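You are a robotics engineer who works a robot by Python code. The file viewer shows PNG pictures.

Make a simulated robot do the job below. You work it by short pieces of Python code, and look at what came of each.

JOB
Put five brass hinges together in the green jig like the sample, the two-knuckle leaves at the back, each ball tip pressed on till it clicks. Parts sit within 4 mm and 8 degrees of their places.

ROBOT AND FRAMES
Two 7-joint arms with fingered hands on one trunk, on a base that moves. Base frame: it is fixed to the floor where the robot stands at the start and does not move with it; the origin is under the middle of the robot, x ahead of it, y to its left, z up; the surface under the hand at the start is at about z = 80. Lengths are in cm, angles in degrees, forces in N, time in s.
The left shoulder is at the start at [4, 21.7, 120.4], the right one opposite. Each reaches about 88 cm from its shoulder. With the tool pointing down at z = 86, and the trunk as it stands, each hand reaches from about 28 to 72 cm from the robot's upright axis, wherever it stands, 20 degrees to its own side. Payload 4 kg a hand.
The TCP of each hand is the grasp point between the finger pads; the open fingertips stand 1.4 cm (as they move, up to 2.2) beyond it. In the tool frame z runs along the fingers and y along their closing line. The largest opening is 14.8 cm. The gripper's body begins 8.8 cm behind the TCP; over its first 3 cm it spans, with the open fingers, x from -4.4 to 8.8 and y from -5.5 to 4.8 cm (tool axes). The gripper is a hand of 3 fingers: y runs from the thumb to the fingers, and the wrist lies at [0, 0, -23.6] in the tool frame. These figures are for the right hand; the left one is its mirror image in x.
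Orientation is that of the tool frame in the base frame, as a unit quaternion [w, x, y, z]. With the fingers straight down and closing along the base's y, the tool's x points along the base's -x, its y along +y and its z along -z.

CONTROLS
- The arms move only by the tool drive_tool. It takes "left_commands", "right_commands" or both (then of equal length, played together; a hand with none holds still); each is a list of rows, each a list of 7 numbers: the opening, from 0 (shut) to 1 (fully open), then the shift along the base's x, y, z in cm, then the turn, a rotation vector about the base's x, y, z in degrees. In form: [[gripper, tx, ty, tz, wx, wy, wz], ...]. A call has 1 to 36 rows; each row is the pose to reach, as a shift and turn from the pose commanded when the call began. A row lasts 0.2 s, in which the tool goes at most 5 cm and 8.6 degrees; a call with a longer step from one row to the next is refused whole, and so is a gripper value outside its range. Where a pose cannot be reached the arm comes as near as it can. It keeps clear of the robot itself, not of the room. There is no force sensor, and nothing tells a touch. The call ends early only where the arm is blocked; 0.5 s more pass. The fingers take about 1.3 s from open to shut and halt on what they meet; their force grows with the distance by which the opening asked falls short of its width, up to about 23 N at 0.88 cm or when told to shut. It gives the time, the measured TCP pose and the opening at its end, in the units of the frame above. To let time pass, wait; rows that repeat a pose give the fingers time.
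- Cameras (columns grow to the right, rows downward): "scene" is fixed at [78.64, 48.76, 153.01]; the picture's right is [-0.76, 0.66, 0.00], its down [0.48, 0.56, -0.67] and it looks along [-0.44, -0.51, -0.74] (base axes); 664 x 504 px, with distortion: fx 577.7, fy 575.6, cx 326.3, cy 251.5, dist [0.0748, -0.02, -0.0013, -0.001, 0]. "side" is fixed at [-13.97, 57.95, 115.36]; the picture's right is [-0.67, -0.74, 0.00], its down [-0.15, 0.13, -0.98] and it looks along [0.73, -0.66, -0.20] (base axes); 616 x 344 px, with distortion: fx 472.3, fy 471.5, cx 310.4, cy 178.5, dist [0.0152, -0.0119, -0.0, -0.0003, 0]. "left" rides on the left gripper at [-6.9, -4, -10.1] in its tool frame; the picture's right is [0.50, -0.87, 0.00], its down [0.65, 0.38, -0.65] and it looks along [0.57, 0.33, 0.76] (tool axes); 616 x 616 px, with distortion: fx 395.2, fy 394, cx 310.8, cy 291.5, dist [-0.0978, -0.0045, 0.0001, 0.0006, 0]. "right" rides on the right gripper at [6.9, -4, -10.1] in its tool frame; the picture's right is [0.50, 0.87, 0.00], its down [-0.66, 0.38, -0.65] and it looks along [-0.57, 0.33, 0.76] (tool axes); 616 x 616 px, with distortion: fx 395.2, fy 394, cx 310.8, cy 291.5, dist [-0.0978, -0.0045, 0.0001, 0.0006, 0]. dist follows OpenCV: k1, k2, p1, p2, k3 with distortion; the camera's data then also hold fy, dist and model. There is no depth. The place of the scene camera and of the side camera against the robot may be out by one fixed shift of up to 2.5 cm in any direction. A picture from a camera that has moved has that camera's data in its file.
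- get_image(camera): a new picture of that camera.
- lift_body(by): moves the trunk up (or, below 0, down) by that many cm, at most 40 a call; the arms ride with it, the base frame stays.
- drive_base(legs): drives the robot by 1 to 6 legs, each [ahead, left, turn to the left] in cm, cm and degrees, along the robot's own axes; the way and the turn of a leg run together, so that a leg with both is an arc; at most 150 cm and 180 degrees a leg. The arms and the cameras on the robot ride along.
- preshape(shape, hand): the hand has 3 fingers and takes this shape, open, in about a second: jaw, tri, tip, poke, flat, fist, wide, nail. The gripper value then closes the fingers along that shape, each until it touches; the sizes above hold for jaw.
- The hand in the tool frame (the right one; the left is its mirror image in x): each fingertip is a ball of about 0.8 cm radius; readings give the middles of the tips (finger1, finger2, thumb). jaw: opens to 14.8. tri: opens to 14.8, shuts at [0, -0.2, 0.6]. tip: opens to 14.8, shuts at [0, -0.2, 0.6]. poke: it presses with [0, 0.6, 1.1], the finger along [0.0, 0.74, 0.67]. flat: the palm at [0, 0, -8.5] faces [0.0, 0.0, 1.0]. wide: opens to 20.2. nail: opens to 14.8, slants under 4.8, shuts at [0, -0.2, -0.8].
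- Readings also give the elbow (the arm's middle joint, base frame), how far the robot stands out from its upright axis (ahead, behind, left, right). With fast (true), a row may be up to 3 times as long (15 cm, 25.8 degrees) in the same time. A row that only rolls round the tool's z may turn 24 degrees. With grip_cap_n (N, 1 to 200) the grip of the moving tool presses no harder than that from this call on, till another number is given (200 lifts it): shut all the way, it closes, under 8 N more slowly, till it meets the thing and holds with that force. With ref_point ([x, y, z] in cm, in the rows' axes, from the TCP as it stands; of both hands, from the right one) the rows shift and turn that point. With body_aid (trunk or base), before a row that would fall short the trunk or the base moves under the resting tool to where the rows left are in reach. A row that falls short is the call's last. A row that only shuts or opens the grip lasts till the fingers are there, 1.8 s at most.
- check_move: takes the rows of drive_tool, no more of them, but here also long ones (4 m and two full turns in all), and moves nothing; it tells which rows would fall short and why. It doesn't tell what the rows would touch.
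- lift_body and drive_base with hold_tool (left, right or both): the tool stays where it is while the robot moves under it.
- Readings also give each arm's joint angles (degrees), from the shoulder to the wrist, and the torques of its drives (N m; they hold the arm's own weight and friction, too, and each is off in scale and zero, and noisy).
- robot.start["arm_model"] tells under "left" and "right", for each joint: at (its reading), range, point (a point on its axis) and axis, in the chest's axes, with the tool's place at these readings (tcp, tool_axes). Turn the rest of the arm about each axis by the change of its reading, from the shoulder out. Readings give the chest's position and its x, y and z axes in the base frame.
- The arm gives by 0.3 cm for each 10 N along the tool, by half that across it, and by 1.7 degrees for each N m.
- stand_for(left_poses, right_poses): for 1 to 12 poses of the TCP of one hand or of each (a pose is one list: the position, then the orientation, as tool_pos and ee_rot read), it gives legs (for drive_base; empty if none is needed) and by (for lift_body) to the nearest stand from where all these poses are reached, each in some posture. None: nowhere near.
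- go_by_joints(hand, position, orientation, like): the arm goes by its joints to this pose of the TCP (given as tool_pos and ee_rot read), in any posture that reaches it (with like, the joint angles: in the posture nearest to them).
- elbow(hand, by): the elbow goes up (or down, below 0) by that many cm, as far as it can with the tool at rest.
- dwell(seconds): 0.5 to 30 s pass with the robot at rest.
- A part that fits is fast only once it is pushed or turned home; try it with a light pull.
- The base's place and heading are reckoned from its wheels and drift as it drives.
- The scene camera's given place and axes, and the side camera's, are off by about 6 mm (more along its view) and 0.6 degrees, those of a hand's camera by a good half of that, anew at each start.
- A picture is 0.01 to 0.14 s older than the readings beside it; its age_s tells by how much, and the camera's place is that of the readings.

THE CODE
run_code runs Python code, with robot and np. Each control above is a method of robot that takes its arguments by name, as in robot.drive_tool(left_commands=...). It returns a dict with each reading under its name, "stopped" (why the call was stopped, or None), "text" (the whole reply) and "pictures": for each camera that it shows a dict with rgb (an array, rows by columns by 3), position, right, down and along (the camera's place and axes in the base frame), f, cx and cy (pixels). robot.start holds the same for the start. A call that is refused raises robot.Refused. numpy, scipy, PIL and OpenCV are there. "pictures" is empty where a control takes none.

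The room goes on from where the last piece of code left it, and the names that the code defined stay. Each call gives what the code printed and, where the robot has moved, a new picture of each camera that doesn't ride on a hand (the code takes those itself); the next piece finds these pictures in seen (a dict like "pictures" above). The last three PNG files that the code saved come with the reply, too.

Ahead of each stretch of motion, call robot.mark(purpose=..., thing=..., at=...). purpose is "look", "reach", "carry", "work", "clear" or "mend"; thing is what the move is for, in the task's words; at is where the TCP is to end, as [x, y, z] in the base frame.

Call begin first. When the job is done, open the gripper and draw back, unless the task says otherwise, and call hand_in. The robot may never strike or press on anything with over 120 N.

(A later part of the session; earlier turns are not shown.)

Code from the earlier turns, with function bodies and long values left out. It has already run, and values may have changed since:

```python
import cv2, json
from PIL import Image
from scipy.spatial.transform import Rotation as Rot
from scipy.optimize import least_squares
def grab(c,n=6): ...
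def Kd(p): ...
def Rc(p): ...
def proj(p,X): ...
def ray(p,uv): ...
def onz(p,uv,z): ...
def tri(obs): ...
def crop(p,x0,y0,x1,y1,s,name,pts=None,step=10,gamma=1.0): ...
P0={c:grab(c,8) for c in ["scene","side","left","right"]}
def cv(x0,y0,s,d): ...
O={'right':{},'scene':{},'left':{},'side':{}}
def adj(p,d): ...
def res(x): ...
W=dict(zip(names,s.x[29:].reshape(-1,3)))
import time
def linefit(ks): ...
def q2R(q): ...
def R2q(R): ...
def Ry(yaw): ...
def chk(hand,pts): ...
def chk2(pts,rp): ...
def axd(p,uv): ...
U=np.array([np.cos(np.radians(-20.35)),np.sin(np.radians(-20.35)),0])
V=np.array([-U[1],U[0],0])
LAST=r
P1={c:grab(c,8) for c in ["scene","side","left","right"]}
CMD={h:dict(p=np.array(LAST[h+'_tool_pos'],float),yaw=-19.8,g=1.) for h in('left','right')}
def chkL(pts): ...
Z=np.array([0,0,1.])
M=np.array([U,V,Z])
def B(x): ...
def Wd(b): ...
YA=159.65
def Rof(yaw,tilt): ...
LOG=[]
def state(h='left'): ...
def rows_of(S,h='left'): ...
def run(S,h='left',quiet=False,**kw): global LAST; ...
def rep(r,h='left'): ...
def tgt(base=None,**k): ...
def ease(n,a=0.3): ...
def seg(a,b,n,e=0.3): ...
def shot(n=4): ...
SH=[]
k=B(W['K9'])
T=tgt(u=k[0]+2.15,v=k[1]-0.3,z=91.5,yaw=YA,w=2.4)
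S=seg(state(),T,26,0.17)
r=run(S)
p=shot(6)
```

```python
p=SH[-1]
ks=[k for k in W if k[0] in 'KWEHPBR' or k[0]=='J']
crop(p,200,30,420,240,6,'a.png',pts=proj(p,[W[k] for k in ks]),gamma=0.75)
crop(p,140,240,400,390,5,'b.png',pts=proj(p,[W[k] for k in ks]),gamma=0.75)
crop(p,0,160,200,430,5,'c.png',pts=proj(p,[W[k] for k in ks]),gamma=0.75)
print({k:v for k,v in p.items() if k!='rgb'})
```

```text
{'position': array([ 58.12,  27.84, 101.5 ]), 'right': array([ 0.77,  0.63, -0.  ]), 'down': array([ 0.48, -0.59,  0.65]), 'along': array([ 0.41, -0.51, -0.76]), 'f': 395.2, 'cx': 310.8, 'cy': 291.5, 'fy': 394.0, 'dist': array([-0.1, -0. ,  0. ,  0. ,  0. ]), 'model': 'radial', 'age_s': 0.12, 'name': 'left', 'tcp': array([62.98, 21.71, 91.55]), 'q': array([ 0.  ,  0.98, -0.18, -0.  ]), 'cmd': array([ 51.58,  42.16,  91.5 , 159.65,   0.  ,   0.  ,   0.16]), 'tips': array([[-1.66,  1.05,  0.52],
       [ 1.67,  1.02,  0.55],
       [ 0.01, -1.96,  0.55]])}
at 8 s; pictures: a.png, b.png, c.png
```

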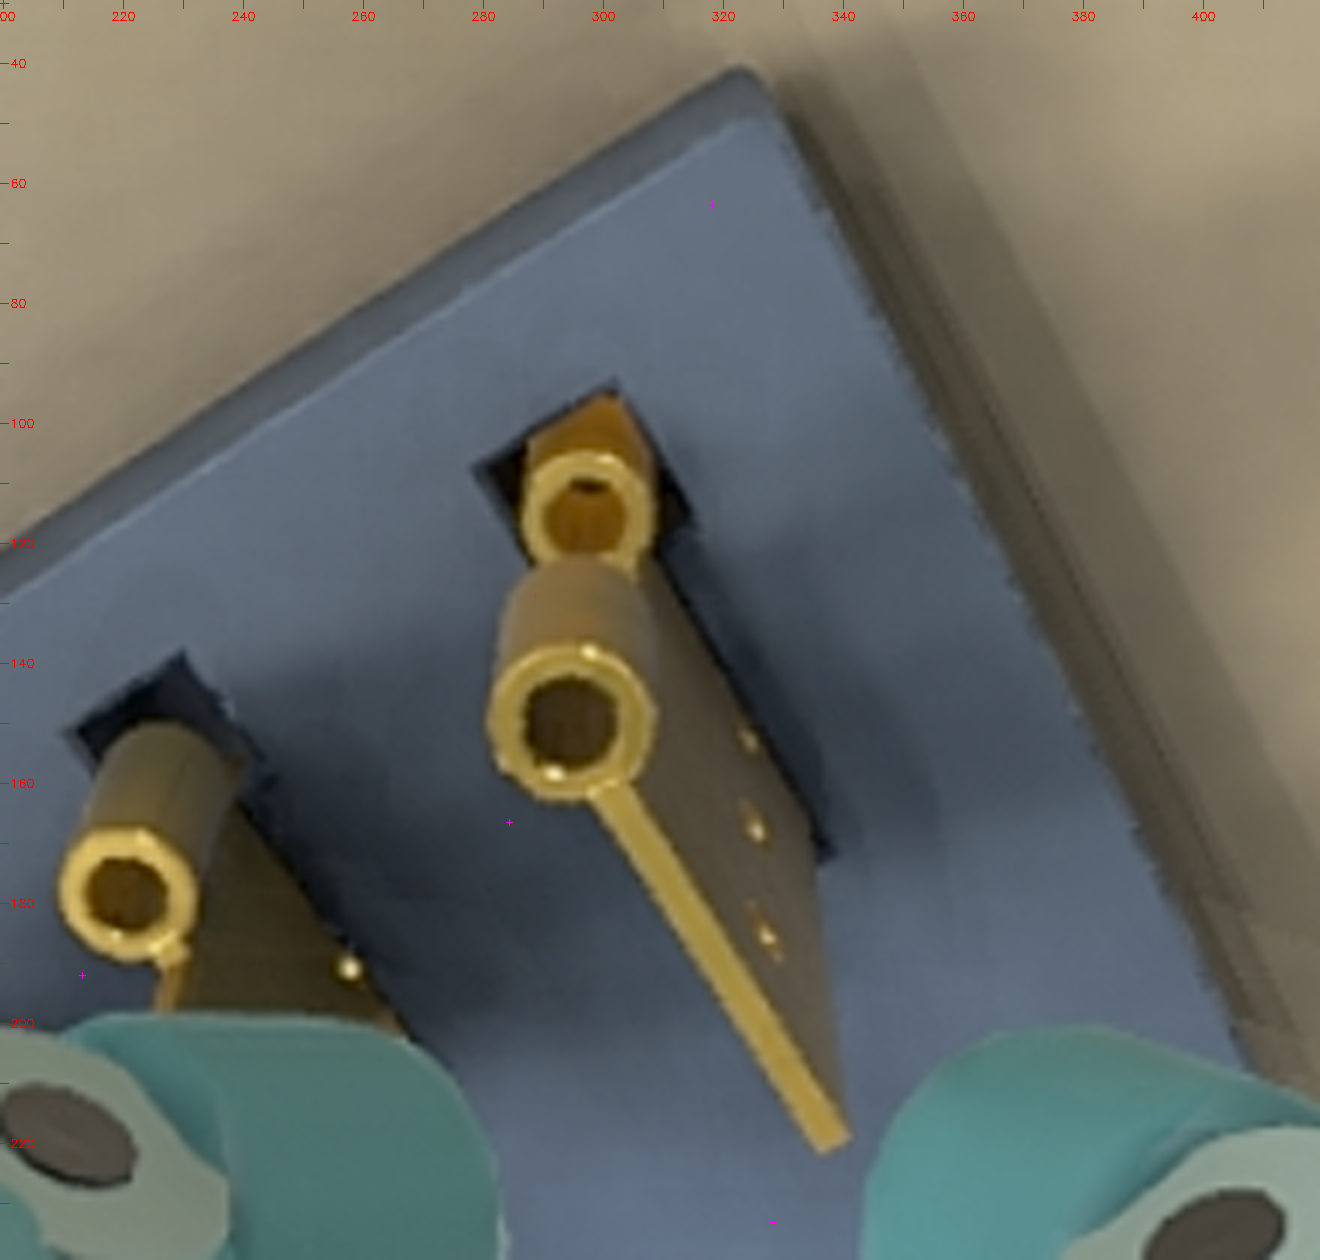

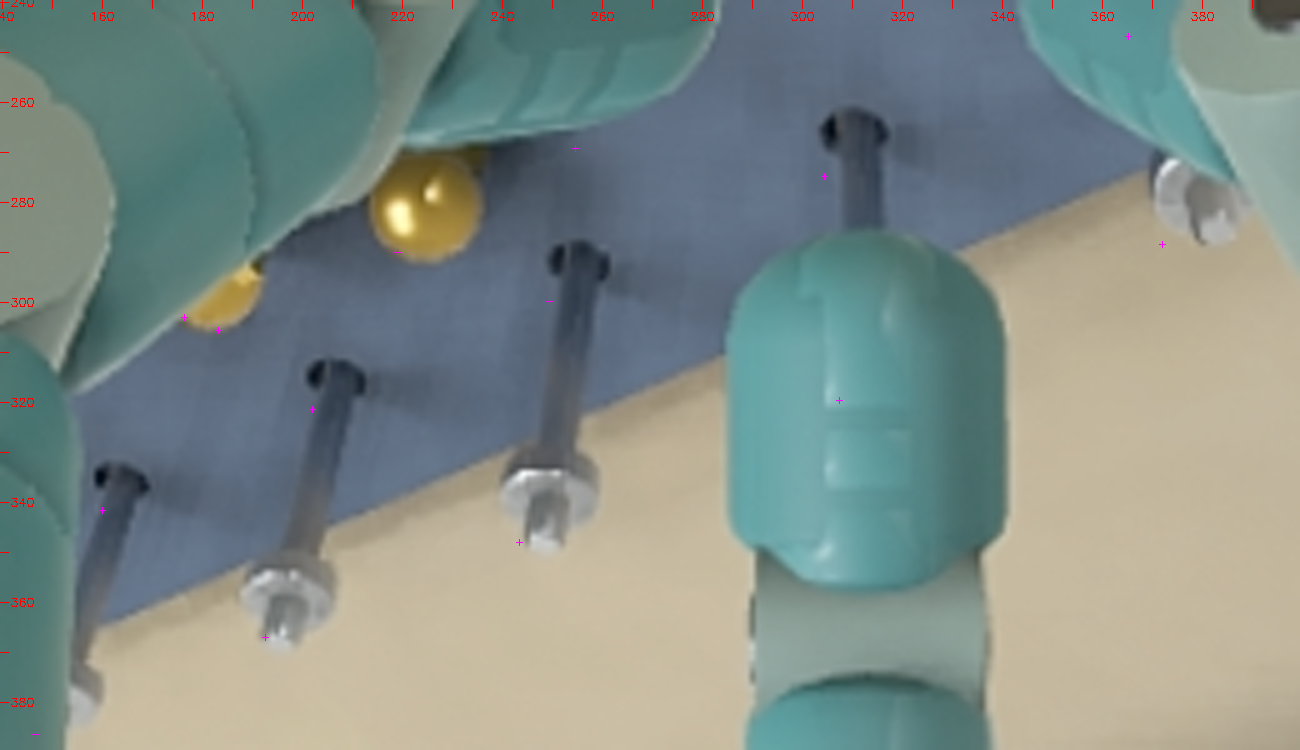

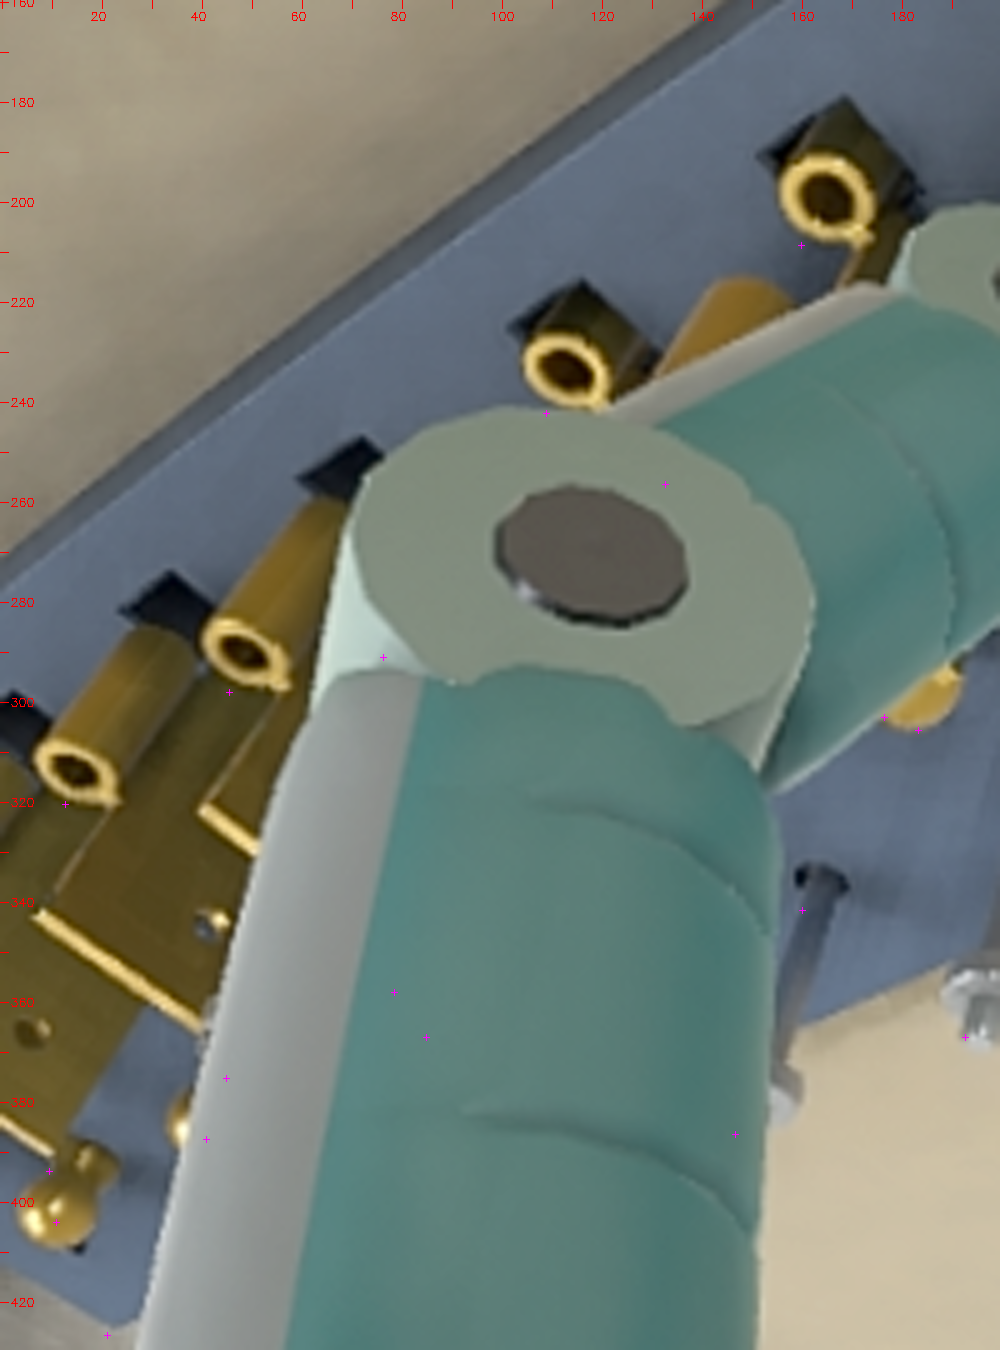

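```python
np.set_printoptions(precision=3,suppress=True,linewidth=160)
O1={}; O1.update(cv(100,20,6,dict(K9=(594,1134),W9=(654,1000),E9=(433,938),K8=(835,945),E8=(651,801),K7=(1078,858),W7=(1098,740),E7=(933,630),K6=(1354,704),E6=(1216,456),B4=(888,384),B3=(1101,298),P4=(221,641),P3=(438,459),P2=(714,253),P1=(996,79),H4=(309,539),H3=(529,378),H2=(770,212),RBL=(77,497))))
O1.update(cv(330,0,5,dict(K5=(219,514),E5=(140,319),K4=(444,395),E4=(378,188),K3=(728,249),E3=(706,16),K2=(1040,146),W2=(910,108),K1=(1303,33),JBR=(1343,393))))
O1.update(cv(260,70,4,dict(J5B=(198,631),J5C=(262,728),J5F=(357,868),J4B=(378,545),J4C=(434,648),J4F=(518,799),J3B=(567,453),J3C=(619,567),J3F=(690,728),J2B=(769,355),J2C=(811,479),J2F=(870,653),J1B=(980,258),J1C=(1013,388),J1F=(1057,573),SL=(199,810),JBL=(42,659),JFL=(268,963))))
O2={}; O2.update(cv(200,30,6,dict(K9=(571,722),W9=(587,516),E9=(836,1144),K8=(127,894),RFL=(764,110))))
O2.update(cv(140,240,5,dict(H3=(855,131),H2=(579,264),H1=(336,378),H0=(121,481),P2=(549,492),P1=(287,594),B4=(426,207))))
O2.update(cv(0,160,5,dict(W7=(826,198),W6=(566,370),K5=(243,651),K4=(75,773))))
# nominal mount
p=SH[0]; Rt=q2R(p['q']); print(Rt.inv().apply(p['position']-p['tcp']), Rt.inv().apply(Rc(p)))
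print(Rt.inv().apply(np.zeros(3)), q2R(robot.start['left_ee_rot']).inv().apply(P0['left']['position']-np.array(robot.start['left_tool_pos'])),q2R(robot.start['left_ee_rot']).inv().apply(Rc(P0['left'])))
def mount(p,d):
    # d: shift and turn in the camera's own axes
    q=dict(p); R=Rot.from_matrix(Rc(p).T); q['position']=p['position']+R.apply(d[:3]); A=(R*Rot.from_rotvec(np.radians(d[3:6]))).as_matrix().T
    q['right'],q['down'],q['along']=A; return q
def planar(p,d):
    R=Rot.from_euler('z',d[2],degrees=True); q=dict(p); q['position']=R.apply(p['position'])+np.r_[d[:2],0]
    for k in('right','down','along'): q[k]=R.apply(p[k])
    return q
views=[('scene',P0['scene'],O['scene'],0),('side',P0['side'],O['side'],0),('left',P0['left'],O['left'],1),('right',P0['right'],O['right'],1),('left',P1['left'],O1,0),('left',SH[0],O2,0)]
names=sorted({k for v in views for k in v[2] if sum(k in w[2] for w in views)>=2})
jig=[i for i,k in enumerate(names) if k[0]=='J']; rack=[i for i,k in enumerate(names) if k[0] in 'HhR']
X0=np.array([W[k] if k in W else tri([(v[1],v[2][k]) for v in views if k in v[2]])[0] for k in names])
def camsof(x):
    out=[]
    for j,(c,p,o,pre) in enumerate(views):
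        i=['scene','side','left','right'].index(c); d=x[6*i:6*i+6].copy()
        if i<2: d[:3]+=x[24:27]; q=adj(p,d)
        else:
            q=adj(mount(p,d),x[32+6*(j-2):38+6*(j-2)])
            if pre: q=planar(q,x[29:32])
        out.append(q)
    return out
def res(x):
    X=x[56:].reshape(-1,3)
    r=list(x[:12]/np.tile([.5]*3+[.5]*3,2))+list(x[12:24]/.3)+list(x[24:27]/1.5)+list(x[29:32]/.3)+list(x[32:56]/np.tile([.04]*3+[.08]*3,4))
    for q,v in zip(camsof(x),views):
        ks=[k for k in v[2] if k in names]
        r+=list(((proj(q,X[[names.index(k) for k in ks]])-np.array([v[2][k] for k in ks]))/0.4).ravel())
    return np.array(r+list((X[jig,2]-x[27])/0.02)+list((X[rack,2]-x[28])/0.03))
x0=np.zeros(56); x0[27:29]=82.2,82.8
s=least_squares(res,np.r_[x0,X0.ravel()],loss='soft_l1')
print(s.x[:24].reshape(4,6),s.x[24:32],'\n',s.x[32:56].reshape(4,6),np.sqrt(np.mean(s.fun**2)))
W=dict(zip(names,s.x[56:].reshape(-1,3))); CAMS=camsof(s.x); HE=s.x[12:18].copy(); XBA=s.x.copy()
C=np.linalg.inv(s.jac.T@s.jac); print('sd mount',np.sqrt(np.diag(C))[12:18],'sd K9',np.sqrt(np.diag(C))[56+3*names.index('K9'):][:3])
for k in names: print(k,B(W[k]).round(2),end='; ')
```

```text
[-6.735 -4.009 -9.938] [[ 0.5   -0.866 -0.001]
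 [ 0.655  0.378 -0.654]
 [ 0.567  0.327  0.756]]
[0. 0. 0.] [ -6.98  -3.89 -10.03] [[ 0.499 -0.867 -0.003]
 [ 0.655  0.379 -0.653]
 [ 0.567  0.325  0.757]]
[[-0.249  0.065  0.045  0.18  -0.481  0.188]
 [ 0.147 -0.112  0.088 -0.131  0.224 -0.118]
 [-0.214  0.263 -0.021  0.061  0.332  0.153]
 [ 0.076  0.001  0.493 -0.244 -0.039  0.359]] [-0.851 -0.421  1.932 82.286 82.837  0.006  0.044  0.295] 
 [[-0.002 -0.002 -0.015  0.005 -0.013  0.026]
 [ 0.002  0.003 -0.003  0.014 -0.007 -0.014]
 [ 0.002  0.002  0.07   0.016  0.029 -0.031]
 [-0.001 -0.003 -0.02   0.033  0.002  0.007]] 0.5436808618984087
sd mount [0.062 0.19  0.212 0.112 0.151 0.156] sd K9 [0.046 0.048 0.286]
B0 [55.77 10.03 83.95]; B1 [55.58 15.25 83.96]; B2 [55.67 21.02 83.96]; B3 [54.3  31.68 84.04]; B4 [54.79 34.61 84.05]; E0 [52.7   7.31 87.63]; E1 [52.69 11.01 87.6 ]; E2 [52.7  15.   87.63]; E3 [52.69 18.68 87.63]; E4 [52.66 23.24 87.62]; E5 [52.65 26.68 87.62]; E6 [52.62 30.94 87.54]; E7 [52.61 34.92 87.64]; E8 [52.61 39.21 87.57]; E9 [52.62 42.92 87.58]; H0 [57.2  26.96 82.85]; H1 [57.17 30.96 82.84]; H2 [57.17 34.95 82.86]; H3 [57.17 38.97 82.83]; H4 [57.14 42.99 82.83]; J0F [31.02 12.46 82.28]; J1B [40.21 17.46 82.29]; J1C [36.74 17.44 82.29]; J1F [31.01 17.44 82.29]; J2B [40.22 22.43 82.29]; J2C [36.72 22.42 82.29]; J2F [31.03 22.45 82.29]; J3B [40.2  27.42 82.29]; J3C [36.72 27.42 82.29]; J3F [31.   27.42 82.28]; J4B [40.18 32.41 82.29]; J4C [36.7  32.42 82.29]; J4F [31.01 32.42 82.28]; J5B [40.16 37.4  82.28]; J5C [36.68 37.42 82.29]; J5F [30.97 37.41 82.29]; JBL [41.39 41.38 82.28]; JBR [41.44  8.49 82.28]; JFL [28.97 41.33 82.29]; JFR [29.01  8.55 82.28]; K0 [49.3   7.16 85.81]; K1 [49.28 10.96 87.59]; K2 [49.27 14.95 87.61]; K3 [49.27 18.77 85.72]; K4 [49.27 23.15 85.79]; K5 [49.24 26.76 85.76]; K6 [49.25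 30.94 87.6 ]; K7 [49.24 34.95 87.6 ]; K8 [49.23 39.09 85.7 ]; K9 [49.21 42.92 87.57]; P0 [57.27 27.17 86.74]; P1 [57.21 31.12 86.64]; P2 [57.33 34.9  86.65]; P3 [57.22 39.16 86.69]; P4 [56.97 43.02 86.68]; RBL [59.36 45.39 82.83]; RBR [59.43  4.59 82.82]; RFL [47.51 45.4  82.83]; RFR [47.56  4.6  82.83]; SB [40.14 12.45 86.74]; SF [33.34 12.45 86.74]; SL [35.17 40.22 82.4 ]; SR [35.25  9.63 82.37]; Sball [36.77 12.36 88.34]; W1 [49.31 10.95 83.43]; W2 [49.28 14.95 83.37]; W6 [49.25 30.88 83.38]; W7 [49.23 34.9  83.38]; W9 [49.2  42.93 83.36]; h0 [57.28  7.   82.84]; h1 [57.27 11.02 82.85]; h2 [57.24 14.97 82.83]; h3 [57.24 19.01 82.84]; h4 [57.25 22.94 82.84];
at 8 s; pictures: none, as the robot has not moved
```

```python
src=r'''
from scipy.ndimage import map_coordinates, gaussian_filter
MP=np.array([-6.9,-4,-10.1]); MR=Rot.from_matrix(np.array([[.5,-.8660,0],[.6549,.3781,-.6543],[.5666,.3271,.7562]]).T)
RM=Rot.from_matrix(M)
def tob(q):
    q=dict(q); q['position']=M@q['position']
    for k in('right','down','along'): q[k]=M@q[k]
    return q
def toolof(p):
    Rt=Rot.from_matrix(Rc(p).T)*MR.inv(); return p['position']-Rt.apply(MP),Rt
def cam(p):
    q=tob(mount(p,HE)); q['T'],q['RT']=toolof(tob(p)); return q
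def cmove(q,d):
    # move camera and tool together: shift d[:3], turn d[3:] about the TCP
    R=Rot.from_rotvec(np.radians(d[3:6])); o=dict(q); c=q.get('T',q['position'])
    o['position']=c+d[:3]+R.apply(q['position']-c)
    for k in('right','down','along'): o[k]=R.apply(q[k])
    if 'T' in q: o['T']=c+d[:3]; o['RT']=R*q['RT']
    return o
def line(a,b,n=None,m=0.06):
    a=np.array(a,float);b=np.array(b,float);L=np.linalg.norm(b-a); t=(b-a)/L
    s=np.linspace(m,L-m,n); return a+s[:,None]*t,np.tile(t,(n,1))
def circ(c,r,n,a0=0,a1=360):
    a=np.radians(a0+(np.arange(n)+.5)/n*(a1-a0)); return np.array(c,float)+r*np.c_[np.cos(a),np.sin(a),0*a],np.c_[-np.sin(a),np.cos(a),0*a]
def silh(o,r,z0,z1,n,c=(0,0)):
    d=o[:2]-np.array(c); a=np.arctan2(d[1],d[0]); b=np.arccos(min(1,r/np.linalg.norm(d)))
    return [line([c[0]+r*np.cos(t),c[1]+r*np.sin(t),z0],[c[0]+r*np.cos(t),c[1]+r*np.sin(t),z1],n,0.1) for t in(a-b,a+b)]
def sph(o,c,r,n):
    c=np.array(c,float); d=o-c; D=np.linalg.norm(d); d=d/D; e1=np.cross(d,[0,0,1.]); e1/=np.linalg.norm(e1); e2=np.cross(d,e1)
    a=np.arange(n)*2*np.pi/n; rr=r*np.sqrt(1-r*r/D/D)
    return c+d*r*r/D+rr*(np.cos(a)[:,None]*e1+np.sin(a)[:,None]*e2),-np.sin(a)[:,None]*e1+np.cos(a)[:,None]*e2
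def cat(L): return np.vstack([l[0] for l in L]),np.vstack([l[1] for l in L])
def hit_box(o,X,lo,hi):
    d=X-o; d=np.where(abs(d)<1e-9,1e-9,d); a=(np.array(lo)-o)/d; b=(np.array(hi)-o)/d
    t0=np.minimum(a,b).max(1); t1=np.maximum(a,b).min(1); return (t0<t1)&(t0<1)&(t1>0)
def hit_cyl(o,X,r,z0,z1,c=(0,0)):
    d=X-o; e=o[:2]-np.array(c); A=(d[:,:2]**2).sum(1); b=d[:,:2]@e; C=e@e-r*r; D=b*b-A*C; ok=D>0; s=np.sqrt(np.maximum(D,0))
    a=(z0-o[2])/d[:,2]; bb=(z1-o[2])/d[:,2]
    t0=np.maximum((-b-s)/A,np.minimum(a,bb)); t1=np.minimum((-b+s)/A,np.maximum(a,bb)); return ok&(t0<t1)&(t0<1)
def hit_sph(o,X,c,r):
    d=X-o; L=np.linalg.norm(d,axis=1); d=d/L[:,None]; e=np.array(c)-o; t=d@e; h=r*r-(e@e-t*t)
    return (h>0)&(t-np.sqrt(np.maximum(h,0))<L)&(t>0)
G=dict(Ro=.46,Ri=.29,t=.25,L=3.4,x0=.52,H=6.0,k=1.8,k1=1.85, sw=.37,pw=1.1,sb=3.48,sf=5.72)
def pose(x,flip=False):
    return np.array(x[:3]),Rot.from_rotvec(np.radians(x[3:6]))*Rot.from_euler('z',180 if flip else 0,degrees=True)
class Leaf:
    # origin: knuckle axis at the leaf's top; plate along +x
    def __init__(s,n,x,flip=False): s.n=n; s.x=np.array(x,float); s.flip=flip
    def kn(s,g): return [(-g['k'],0),(-g['H'],-g['H']+g['k'])] if s.n==2 else [(-g['H']+g['k1'],-g['k1'])]
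    def local(s,o,g):
        h=g['t']/2; L=g['L']; H=g['H']; x0=g['x0']; sg=np.sign(o[1]); E=[]
        for y in(-h,h): E.append(line([x0+.05,y,0],[L,y,0],24))
        E+=[line([L,-h,0],[L,h,0],3),line([L,sg*h,-H],[L,sg*h,0],30),line([x0+.05,sg*h,-H],[L,sg*h,-H],24)]
        if o[0]>L: E+=[line([L,-sg*h,-H],[L,-sg*h,0],30),line([L,-h,-H],[L,h,-H],3)]
        if s.n==1:
            E.append(line([x0,-h,0],[x0,h,0],3))
            y=-sg*h if o[0]<x0 else sg*h
            E+=[line([x0,y,-g['k1']+.1],[x0,y,0],10),line([x0,y,-H],[x0,y,-H+g['k1']-.1],10)]
        for z0,z1 in s.kn(g):
            a=np.degrees(np.arctan2(o[1],o[0]))
            E+=[circ([0,0,z1],g['Ro'],26,25,335),circ([0,0,z1],g['Ri'],20),circ([0,0,z0],g['Ro'],12,a-80,a+80)]+silh(o,g['Ro'],z0,z1,10)
        return cat(E)
    def occl(s,o,X,g,e):
        h=g['t']/2; m=hit_box(o,X,[g['x0']-e,-h-e,-g['H']-e],[g['L']+e,h+e,e])
        for z0,z1 in s.kn(g): m|=hit_cyl(o,X,g['Ro']+e,z0-e,z1+e)
        return m
def edges(ob,o,g,x=None):
    t,R=pose(ob.x if x is None else x,ob.flip); X,T=ob.local(R.inv().apply(o-t),g); return R.apply(X)+t,R.apply(T)
def hides(ob,o,X,g,e):
    t,R=pose(ob.x,ob.flip); return ob.occl(R.inv().apply(o-t),R.inv().apply(X-t),g,e)
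class Jig:
    # origin: centre of pocket 3 on the top face
    flip=False
    def __init__(s,x): s.x=np.array(x,float)
    def local(s,o,g):
        E=[]; w=g['sw']/2; q=g['pw']/2
        for j in range(1,6):
            v=5*(j-3)
            for sg in(-1,1):
                E+=[line([q,v+sg*w,0],[g['sb'],v+sg*w,0],14,.1),line([-q,v+sg*w,0],[-g['sf'],v+sg*w,0],24,.1),line([-q,v+sg*q,0],[q,v+sg*q,0],7,.12)]
                E+=[line([s2*q,v+sg*w,0],[s2*q,v+sg*q,0],3,.1) for s2 in(-1,1)]
            E+=[line([g['sb'],v-w,0],[g['sb'],v+w,0],3,.12),line([-g['sf'],v-w,0],[-g['sf'],v+w,0],3,.12)]
        return cat(E)
    def occl(s,o,X,g,e): return hit_box(o,X,[-7.7,-18.9,-2.2],[4.7,13.95,-0.01 if e<0 else .03])
class Rack:
    # origin: middle between pockets 4 and 5 on the top face
    flip=False
    def __init__(s,x): s.x=np.array(x,float)
    def local(s,o,g):
        q=g['rp']/2; E=[]
        for j in range(10):
            v=4*j-18
            E+=[line([-q,v-q,0],[-q,v+q,0],7,.12),line([-q,v-q,0],[q,v-q,0],7,.12),line([-q,v+q,0],[q,v+q,0],7,.12)]
            if j>=5: E.append(circ([g['hu'],v,0],g['hr'],14))
        E+=[line([g['rb'],-20,0],[g['rb'],20,0],60),line([g['rf'],-20,0],[g['rf'],20,0],60),line([g['rf'],g['rl'],0],[g['rb'],g['rl'],0],25,.3),line([g['rf'],-g['rl'],0],[g['rb'],-g['rl'],0],25,.3)]
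        return cat(E)
    def occl(s,o,X,g,e): return hit_box(o,X,[-1.7,-20.4,-2.8],[10.1,20.4,-0.01 if e<0 else .03])
G.update(rp=1.12,hu=7.95,hr=.33,rb=10.15,rf=-1.72,rl=20.4)
def fing(q):
    out=[]
    for tp in q['tips']:
        r=np.hypot(*tp[:2]); d=np.r_[tp[:2]/r,0]
        ch=np.array([[r,tp[2],.92],[r+FJ[0][0],FJ[0][1],1.08],[FJ[1][0]+.45*(r-1.96),FJ[1][1],1.25],[FJ[2][0],FJ[2][1],1.3]])
        for a,b in zip(ch[:-1],ch[1:]):
            for f in np.linspace(0,1,8):
                c=a+(b-a)*f; out.append((q['T']+q['RT'].apply(d*c[0]+[0,0,c[1]]),c[2]))
    return out
FJ=[(1.0,-1.3),(4.3,-4.2),(3.8,-8.5)]
def visible(q,X,ob,obs,g):
    o=q['position']; m=np.ones(len(X),bool); uv=proj(q,X); c=(X-o)@Rc(q).T; hh,ww=q['rgb'].shape[:2]
    m&=(c[:,2]>1)&(np.hypot(c[:,0],c[:,1])<1.3*c[:,2])&(uv[:,0]>5)&(uv[:,0]<ww-6)&(uv[:,1]>5)&(uv[:,1]<hh-6)
    for b in obs: m&=~hides(b,o,X,g,-.02 if b is ob else .05)
    if 'tips' in q and 'T' in q:
        for c,r in fing(q): m&=~hit_sph(o,X,c,r)
        m&=uv[:,1]<545
    return m
def lin(q):
    if 'f32' not in q: q['f32']=np.stack([gaussian_filter((q['rgb'][...,i]/255.)**GAM,.5) for i in range(3)],0)
    return q['f32']
GAM=1.0
def search(q,X,T,rad):
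    a=proj(q,X); t=proj(q,X+.01*T)-a; t/=np.linalg.norm(t,axis=1)[:,None]+1e-12; n=np.c_[-t[:,1],t[:,0]]
    s=np.arange(-rad-.75,rad+.76,.25); im=lin(q); pr=0
    for w in(-1,0,1):
        P=a[:,None]+s[None,:,None]*n[:,None]+w*t[:,None]
        pr=pr+np.stack([map_coordinates(im[i],[P[...,1],P[...,0]],order=1,mode='nearest') for i in range(3)],-1)/3
    gr=np.linalg.norm(pr[:,4:]-pr[:,:-4],axis=-1); sc=s[2:-2]
    pk=(gr[:,1:-1]>=gr[:,:-2])&(gr[:,1:-1]>=gr[:,2:]); sco=np.where(pk,np.sqrt(gr[:,1:-1])*np.exp(-.5*(sc[1:-1]/(.8*rad))**2),0)
    i=sco.argmax(1)+1; j=np.arange(len(X)); y0,y1,y2=gr[j,i-1],gr[j,i],gr[j,i+1]
    off=sc[i]+.25*np.clip(.5*(y0-y2)/np.minimum(y0-2*y1+y2,-1e-9),-1,1)
    w=np.clip((y1-.012)/.06,0,1)*(sco.max(1)>0)
    return a+off[:,None]*n,n,w
def fit(build,x0,sd,rads=(4,2.5,1.5,1.5),mu=None,sig=.5):
    # build(x) -> list of (camera, object, pose, dims, all objects)
    x=np.array(x0,float); mu=x.copy() if mu is None else np.array(mu,float); sd=np.array(sd,float)
    for rad in rads:
        obs=[]
        for q,ob,xx,g,al in build(x):
            old=ob.x; ob.x=np.array(xx); X,T=edges(ob,q['position'],g); m=visible(q,X,ob,al,g); ob.x=old
            if m.sum()==0: obs.append(None); continue
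            e,n,w=search(q,X[m],T[m],rad); obs.append((m,e,n,w,len(X)))
        def res(y,raw=False):
            r=[]
            for (q,ob,xx,g,al),o in zip(build(y),obs):
                if o is None: continue
                m,e,n,w,N=o; X,_=edges(ob,q['position'],g,xx)
                if len(X)!=N: X=np.resize(X,(N,3))
                d=((proj(q,X[m])-e)*n).sum(1)
                r.append(d[w>.3] if raw else d*np.sqrt(w)/sig)
            if raw: return np.concatenate(r)
            r=np.concatenate(r); c=max(1.,rad/2); r=np.sign(r)*c*np.sqrt(np.log1p((r/c)**2))
            return np.r_[r,(y-mu)/sd]
        s=least_squares(res,x,x_scale=np.minimum(sd,1),max_nfev=25); x=s.x
    d=res(x,True); return x,np.sqrt(np.diag(np.linalg.inv(s.jac.T@s.jac))),(len(d),round(float(1.48*np.median(abs(d))),2))
def show(q,obs,box,s,name,gamma=.75,al=None):
    x0,y0,x1,y1=box; im=crop(q,x0,y0,x1,y1,s,None,gamma=gamma)
    for ob in obs:
        X,T=edges(ob,q['position'],G); m=visible(q,X,ob,al or obs,G)
        for u,v in proj(q,X[m]) if m.any() else []:
            if abs(u)<2000 and abs(v)<2000: cv2.circle(im,(int(round((u-x0+.5)*s-.5)),int(round((v-y0+.5)*s-.5))),1,(255,0,255),-1)
    if name: Image.fromarray(im).save(name)
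    return im
'''
open('vis.py','w').write(src); exec(src)
q=cam(SH[0]); print('tool from camera data',q['T'],'cmd',SH[0]['cmd'][:3],'reading',B(SH[0]['tcp']))
# thumb joints in the tool frame
for uv in [(402,237),(523,268),(560,545)]:
    o=q['RT'].inv().apply(q['position']-q['T']); d=q['RT'].inv().apply(ray(q,uv)[0]); print(o+d*(-.8-o[0])/d[0])
JIG=Jig([*B(W['J3C']),0,0,0]); RACK=Rack([49.25,24.95,82.83,0,0,.1])
TWO=[1,2,6,7,9]; LV=[]
for i in range(10):
    k=B(W['K%d'%i]); e=B(W['E%d'%i]); v0=24.95+4*i-18
    LV.append(Leaf(2 if i in TWO else 1,[k[0],e[1],87.6,-np.degrees((e[1]-v0)/5.4),0,0]))
ALL=[JIG,RACK]+LV
show(q,ALL,(0,0,616,450),2.4,'a.png')
```

```text
tool from camera data [51.671 42.273 91.389] cmd [51.584 42.164 91.5  ] reading [51.499 42.257 91.55 ]
[-0.8   -3.037 -1.664]
[-0.8   -5.086 -4.322]
[-0.8   -3.781 -9.048]
at 8 s; pictures: a.png
```

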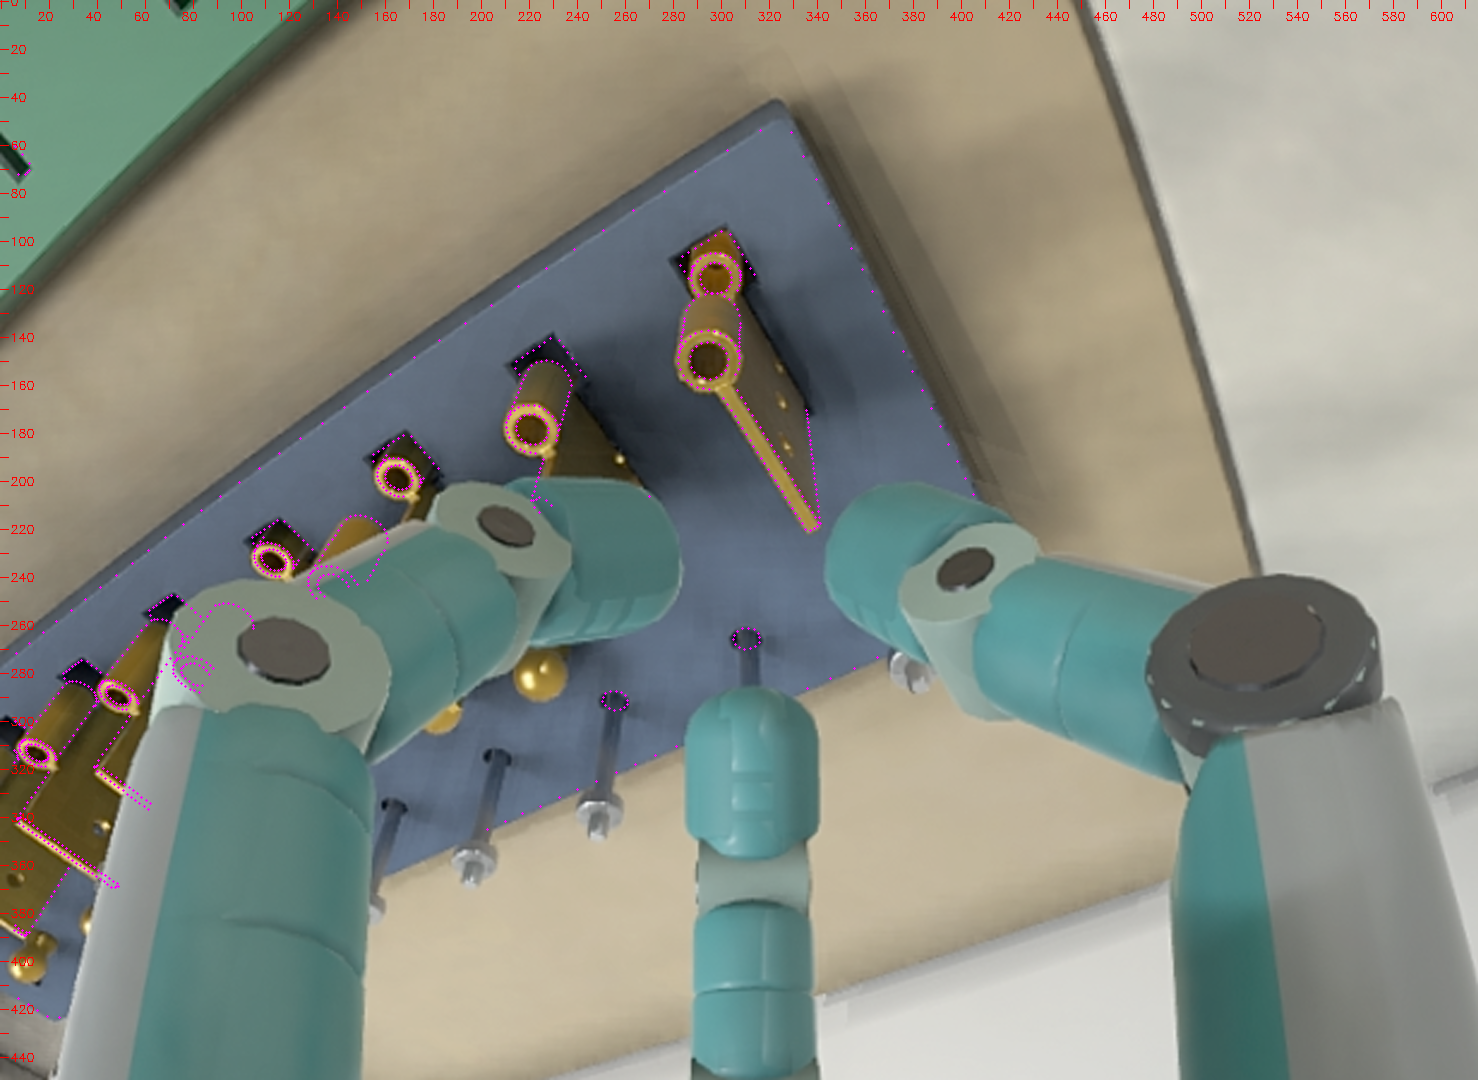

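```python
FJ=[(1.08,-1.66),(5.05,-4.3),(4.4,-8.8)]
VW=[tob(c) for c in CAMS]
for j in (2,3,4): VW[j]['tips']=np.array(robot.start[views[j][0]+'_fingertips'])
VW[5]=cmove(cam(SH[0]),np.zeros(6)); VW[5].update({k:tob(CAMS[5])[k] for k in('position','right','down','along')})
for j in (2,4): VW[j]['T'],VW[j]['RT']=toolof(tob(views[j][1]))
VW[3]['T']=B(robot.start['right_tool_pos']); VW[3]['RT']=RM*q2R(robot.start['right_ee_rot'])
gk=['Ro','Ri','t','L','x0','k','k1','sw','pw','sb','sf','rp','hu','hr','rb','rf','rl']
use=[2,3,4,5]
def build(x):
    g=dict(G); g.update(zip(gk,x[:len(gk)])); i=len(gk)
    qs=[cmove(VW[j],x[i+6*n:i+6*n+6]) for n,j in enumerate(use)]; i+=6*len(use)
    out=[]
    for n,ob in enumerate(ALL):
        xx=x[i+6*n:i+6*n+6]
        for j,q in zip(use,qs):
            if j==2 and ob is not JIG: continue
            if j==5 and (ob is JIG or ob in LV[:4]): continue
            out.append((q,ob,xx,g,ALL))
    return out
for j in use: lin(VW[j])
x0=np.r_[[G[k] for k in gk],np.zeros(6*len(use)),np.concatenate([o.x for o in ALL])]
sd=np.r_[[.1]*len(gk),[.1]*6*3,[.02]*6,[.1,.1,.1,.001,.001,.3]*2,[.15,.2,.05,2,.3,1.5]*10]
t0=time.time(); x,e,st=fit(build,x0,sd,rads=(2,1.5)); print(time.time()-t0,st)
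print({k:round(v,3) for k,v in zip(gk,x)}); i=len(gk); print(x[i:i+24].reshape(4,6)); print(x[i+24:].reshape(-1,6)); print(e[i+24:].reshape(-1,6)[[0,1,2,11]])
xfit=x
```

```text
128.38740396499634 (5896, 0.28)
{'Ro': np.float64(0.486), 'Ri': np.float64(0.283), 't': np.float64(0.259), 'L': np.float64(3.407), 'x0': np.float64(0.588), 'k': np.float64(1.761), 'k1': np.float64(1.893), 'sw': np.float64(0.346), 'pw': np.float64(1.131), 'sb': np.float64(3.502), 'sf': np.float64(5.735), 'rp': np.float64(1.259), 'hu': np.float64(7.972), 'hr': np.float64(0.375), 'rb': np.float64(10.254), 'rf': np.float64(-1.728), 'rl': np.float64(20.493)}
[[ 0.003 -0.022  0.019 -0.029  0.045  0.082]
 [ 0.052 -0.057  0.038 -0.053  0.097  0.041]
 [ 0.016 -0.036  0.031 -0.024 -0.021  0.017]
 [-0.004  0.013 -0.018  0.004  0.006 -0.011]]
[[36.699 27.386 82.241  0.    -0.     0.213]
 [49.258 24.91  82.794 -0.    -0.     0.199]
 [49.351  7.183 87.599 -2.468  0.047  0.38 ]
 [49.316 10.905 87.633  0.055 -0.092  0.152]
 [49.288 14.904 87.63  -0.037 -0.135  0.072]
 [49.284 18.622 87.63   2.988  0.064  0.289]
 [49.258 23.18  87.605 -2.611 -0.349  0.126]
 [49.258 26.623 87.616  2.955 -0.16   0.326]
 [49.258 30.899 87.624  0.112 -0.002  0.284]
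 [49.228 34.906 87.611  0.131 -0.117  0.21 ]
 [49.218 39.203 87.583 -2.795 -0.142 -0.062]
 [49.198 42.928 87.584  0.204 -0.039 -0.068]]
[[0.019 0.02  0.018 0.001 0.001 0.038]
 [0.019 0.018 0.015 0.001 0.001 0.026]
 [0.029 0.023 0.047 0.201 0.241 0.202]
 [0.018 0.018 0.016 0.075 0.079 0.095]]
at 8 s; pictures: none, as the robot has not moved
```

```python
G.update(zip(gk,xfit[:len(gk)]))
for n,ob in enumerate(ALL): ob.x=xfit[len(gk)+24+6*n:][:6].copy()
q=cam(SH[0]); pts=[]
for tp in q['tips']:
    X,_=sph(q['position'],q['T']+q['RT'].apply(tp),.8,40); pts+=list(proj(q,X))
crop(q,200,180,430,370,5,'a.png',pts=pts)
q=cam(P1['left']); pts=[]
for tp in robot.start['left_fingertips']:
    X,_=sph(q['position'],q['T']+q['RT'].apply(tp),.8,40); pts+=list(proj(q,X))
crop(q,0,90,616,470,2.4,'b.png',pts=pts)
```

```text
at 8 s; pictures: a.png, b.png
```

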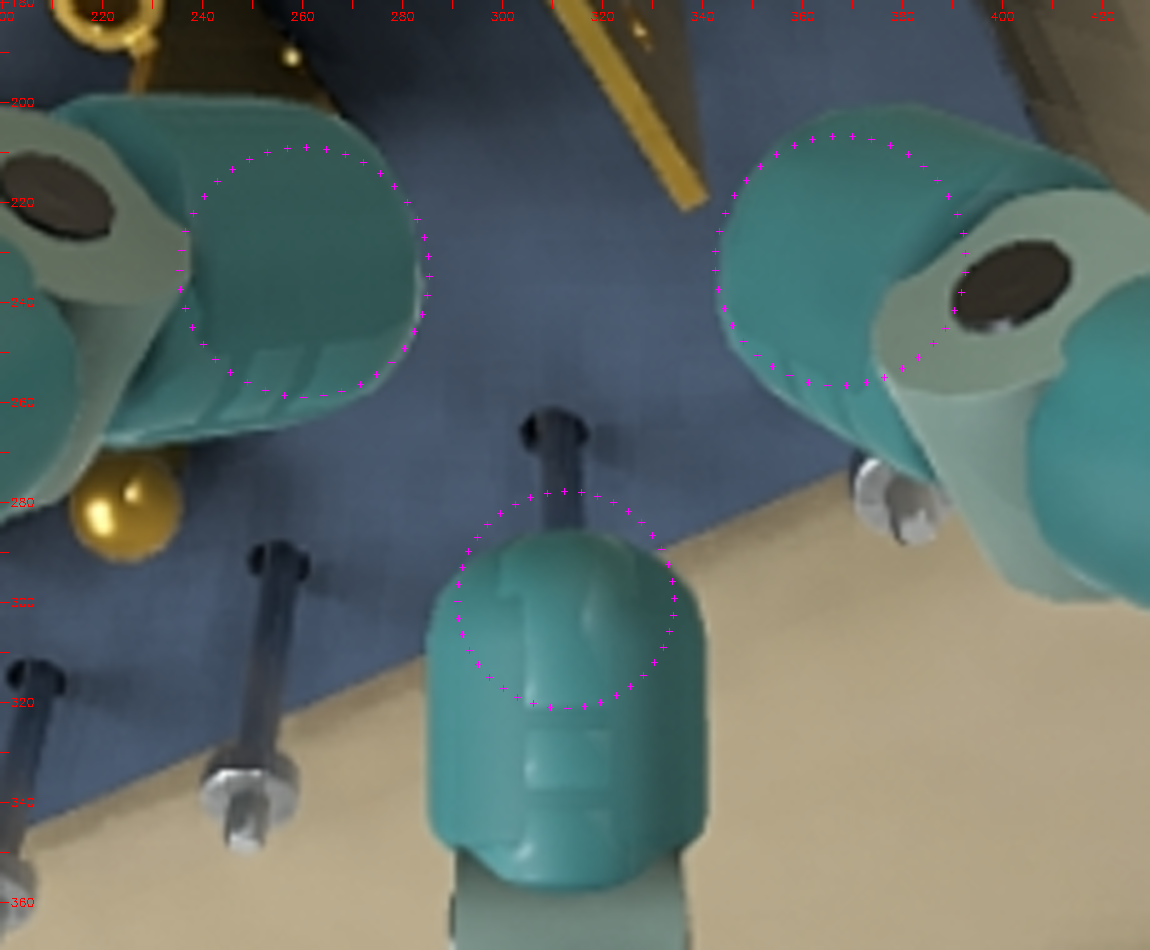

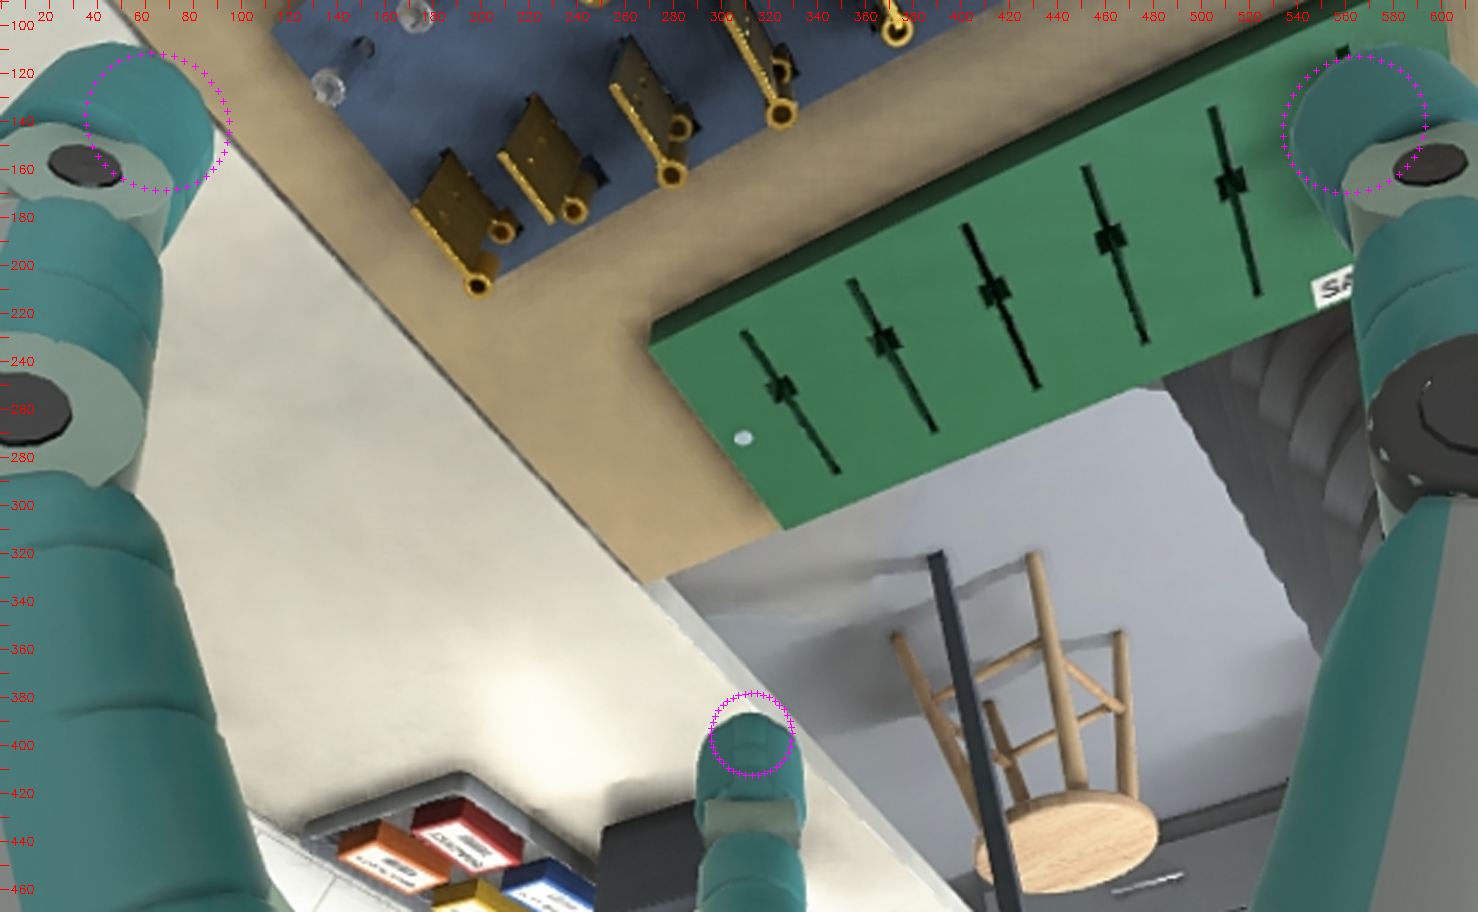

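```python
def rerr(q,yaw,tilt=(0,0)):  # tool turn against the given one, bench axes
    return np.degrees((q['RT']*(RM*Rof(yaw,tilt)).inv()).as_rotvec())
q=cam(SH[0]); print(rerr(q,YA))
want=np.array([LV[9].x[0]+2.15,LV[9].x[1]-0.30,87.15]); d=want-q['T']; print(d)
a=state(); T=tgt(du=d[0],dv=d[1],dz=d[2],dyaw=0.1-rerr(q,YA)[2])
mid=tgt(T,z=89.8)
robot.mark(purpose="reach",thing="two-knuckle leaf",at=list(Wd(T[:3])))
run(seg(a,mid,2,0)+seg(mid,T,3,0)); p1=shot()
q=cam(p1); print('tool',q['T'],q['T']-state()[:3],rerr(q,YA))
show(q,ALL,(160,80,460,380),4,'a.png')
```

```text
[ 0.012  0.085 -0.358]
[-0.323  0.354 -4.239]
t 9.3 cmd [51.261 42.519 87.261] err [-0.175  0.075 -0.051] rot [-0.041  0.226 -0.39 ] w 2.36 tips [[-1.66, 1.05, 0.52], [1.67, 1.02, 0.55], [0.01, -1.96, 0.55]] 
   tq [13.68, 4.05, 6.33, 0.9, 0.15, -0.12, 0.05] q [72.9, 58.3, -80.3, 84.1, -129.8, 101.3, 83.7] chest z 120.4
tool [51.2   42.667 87.241] [-0.062  0.148 -0.02 ] [-0.094  0.208  0.126]
at 9 s; pictures: scene, side, a.png
```

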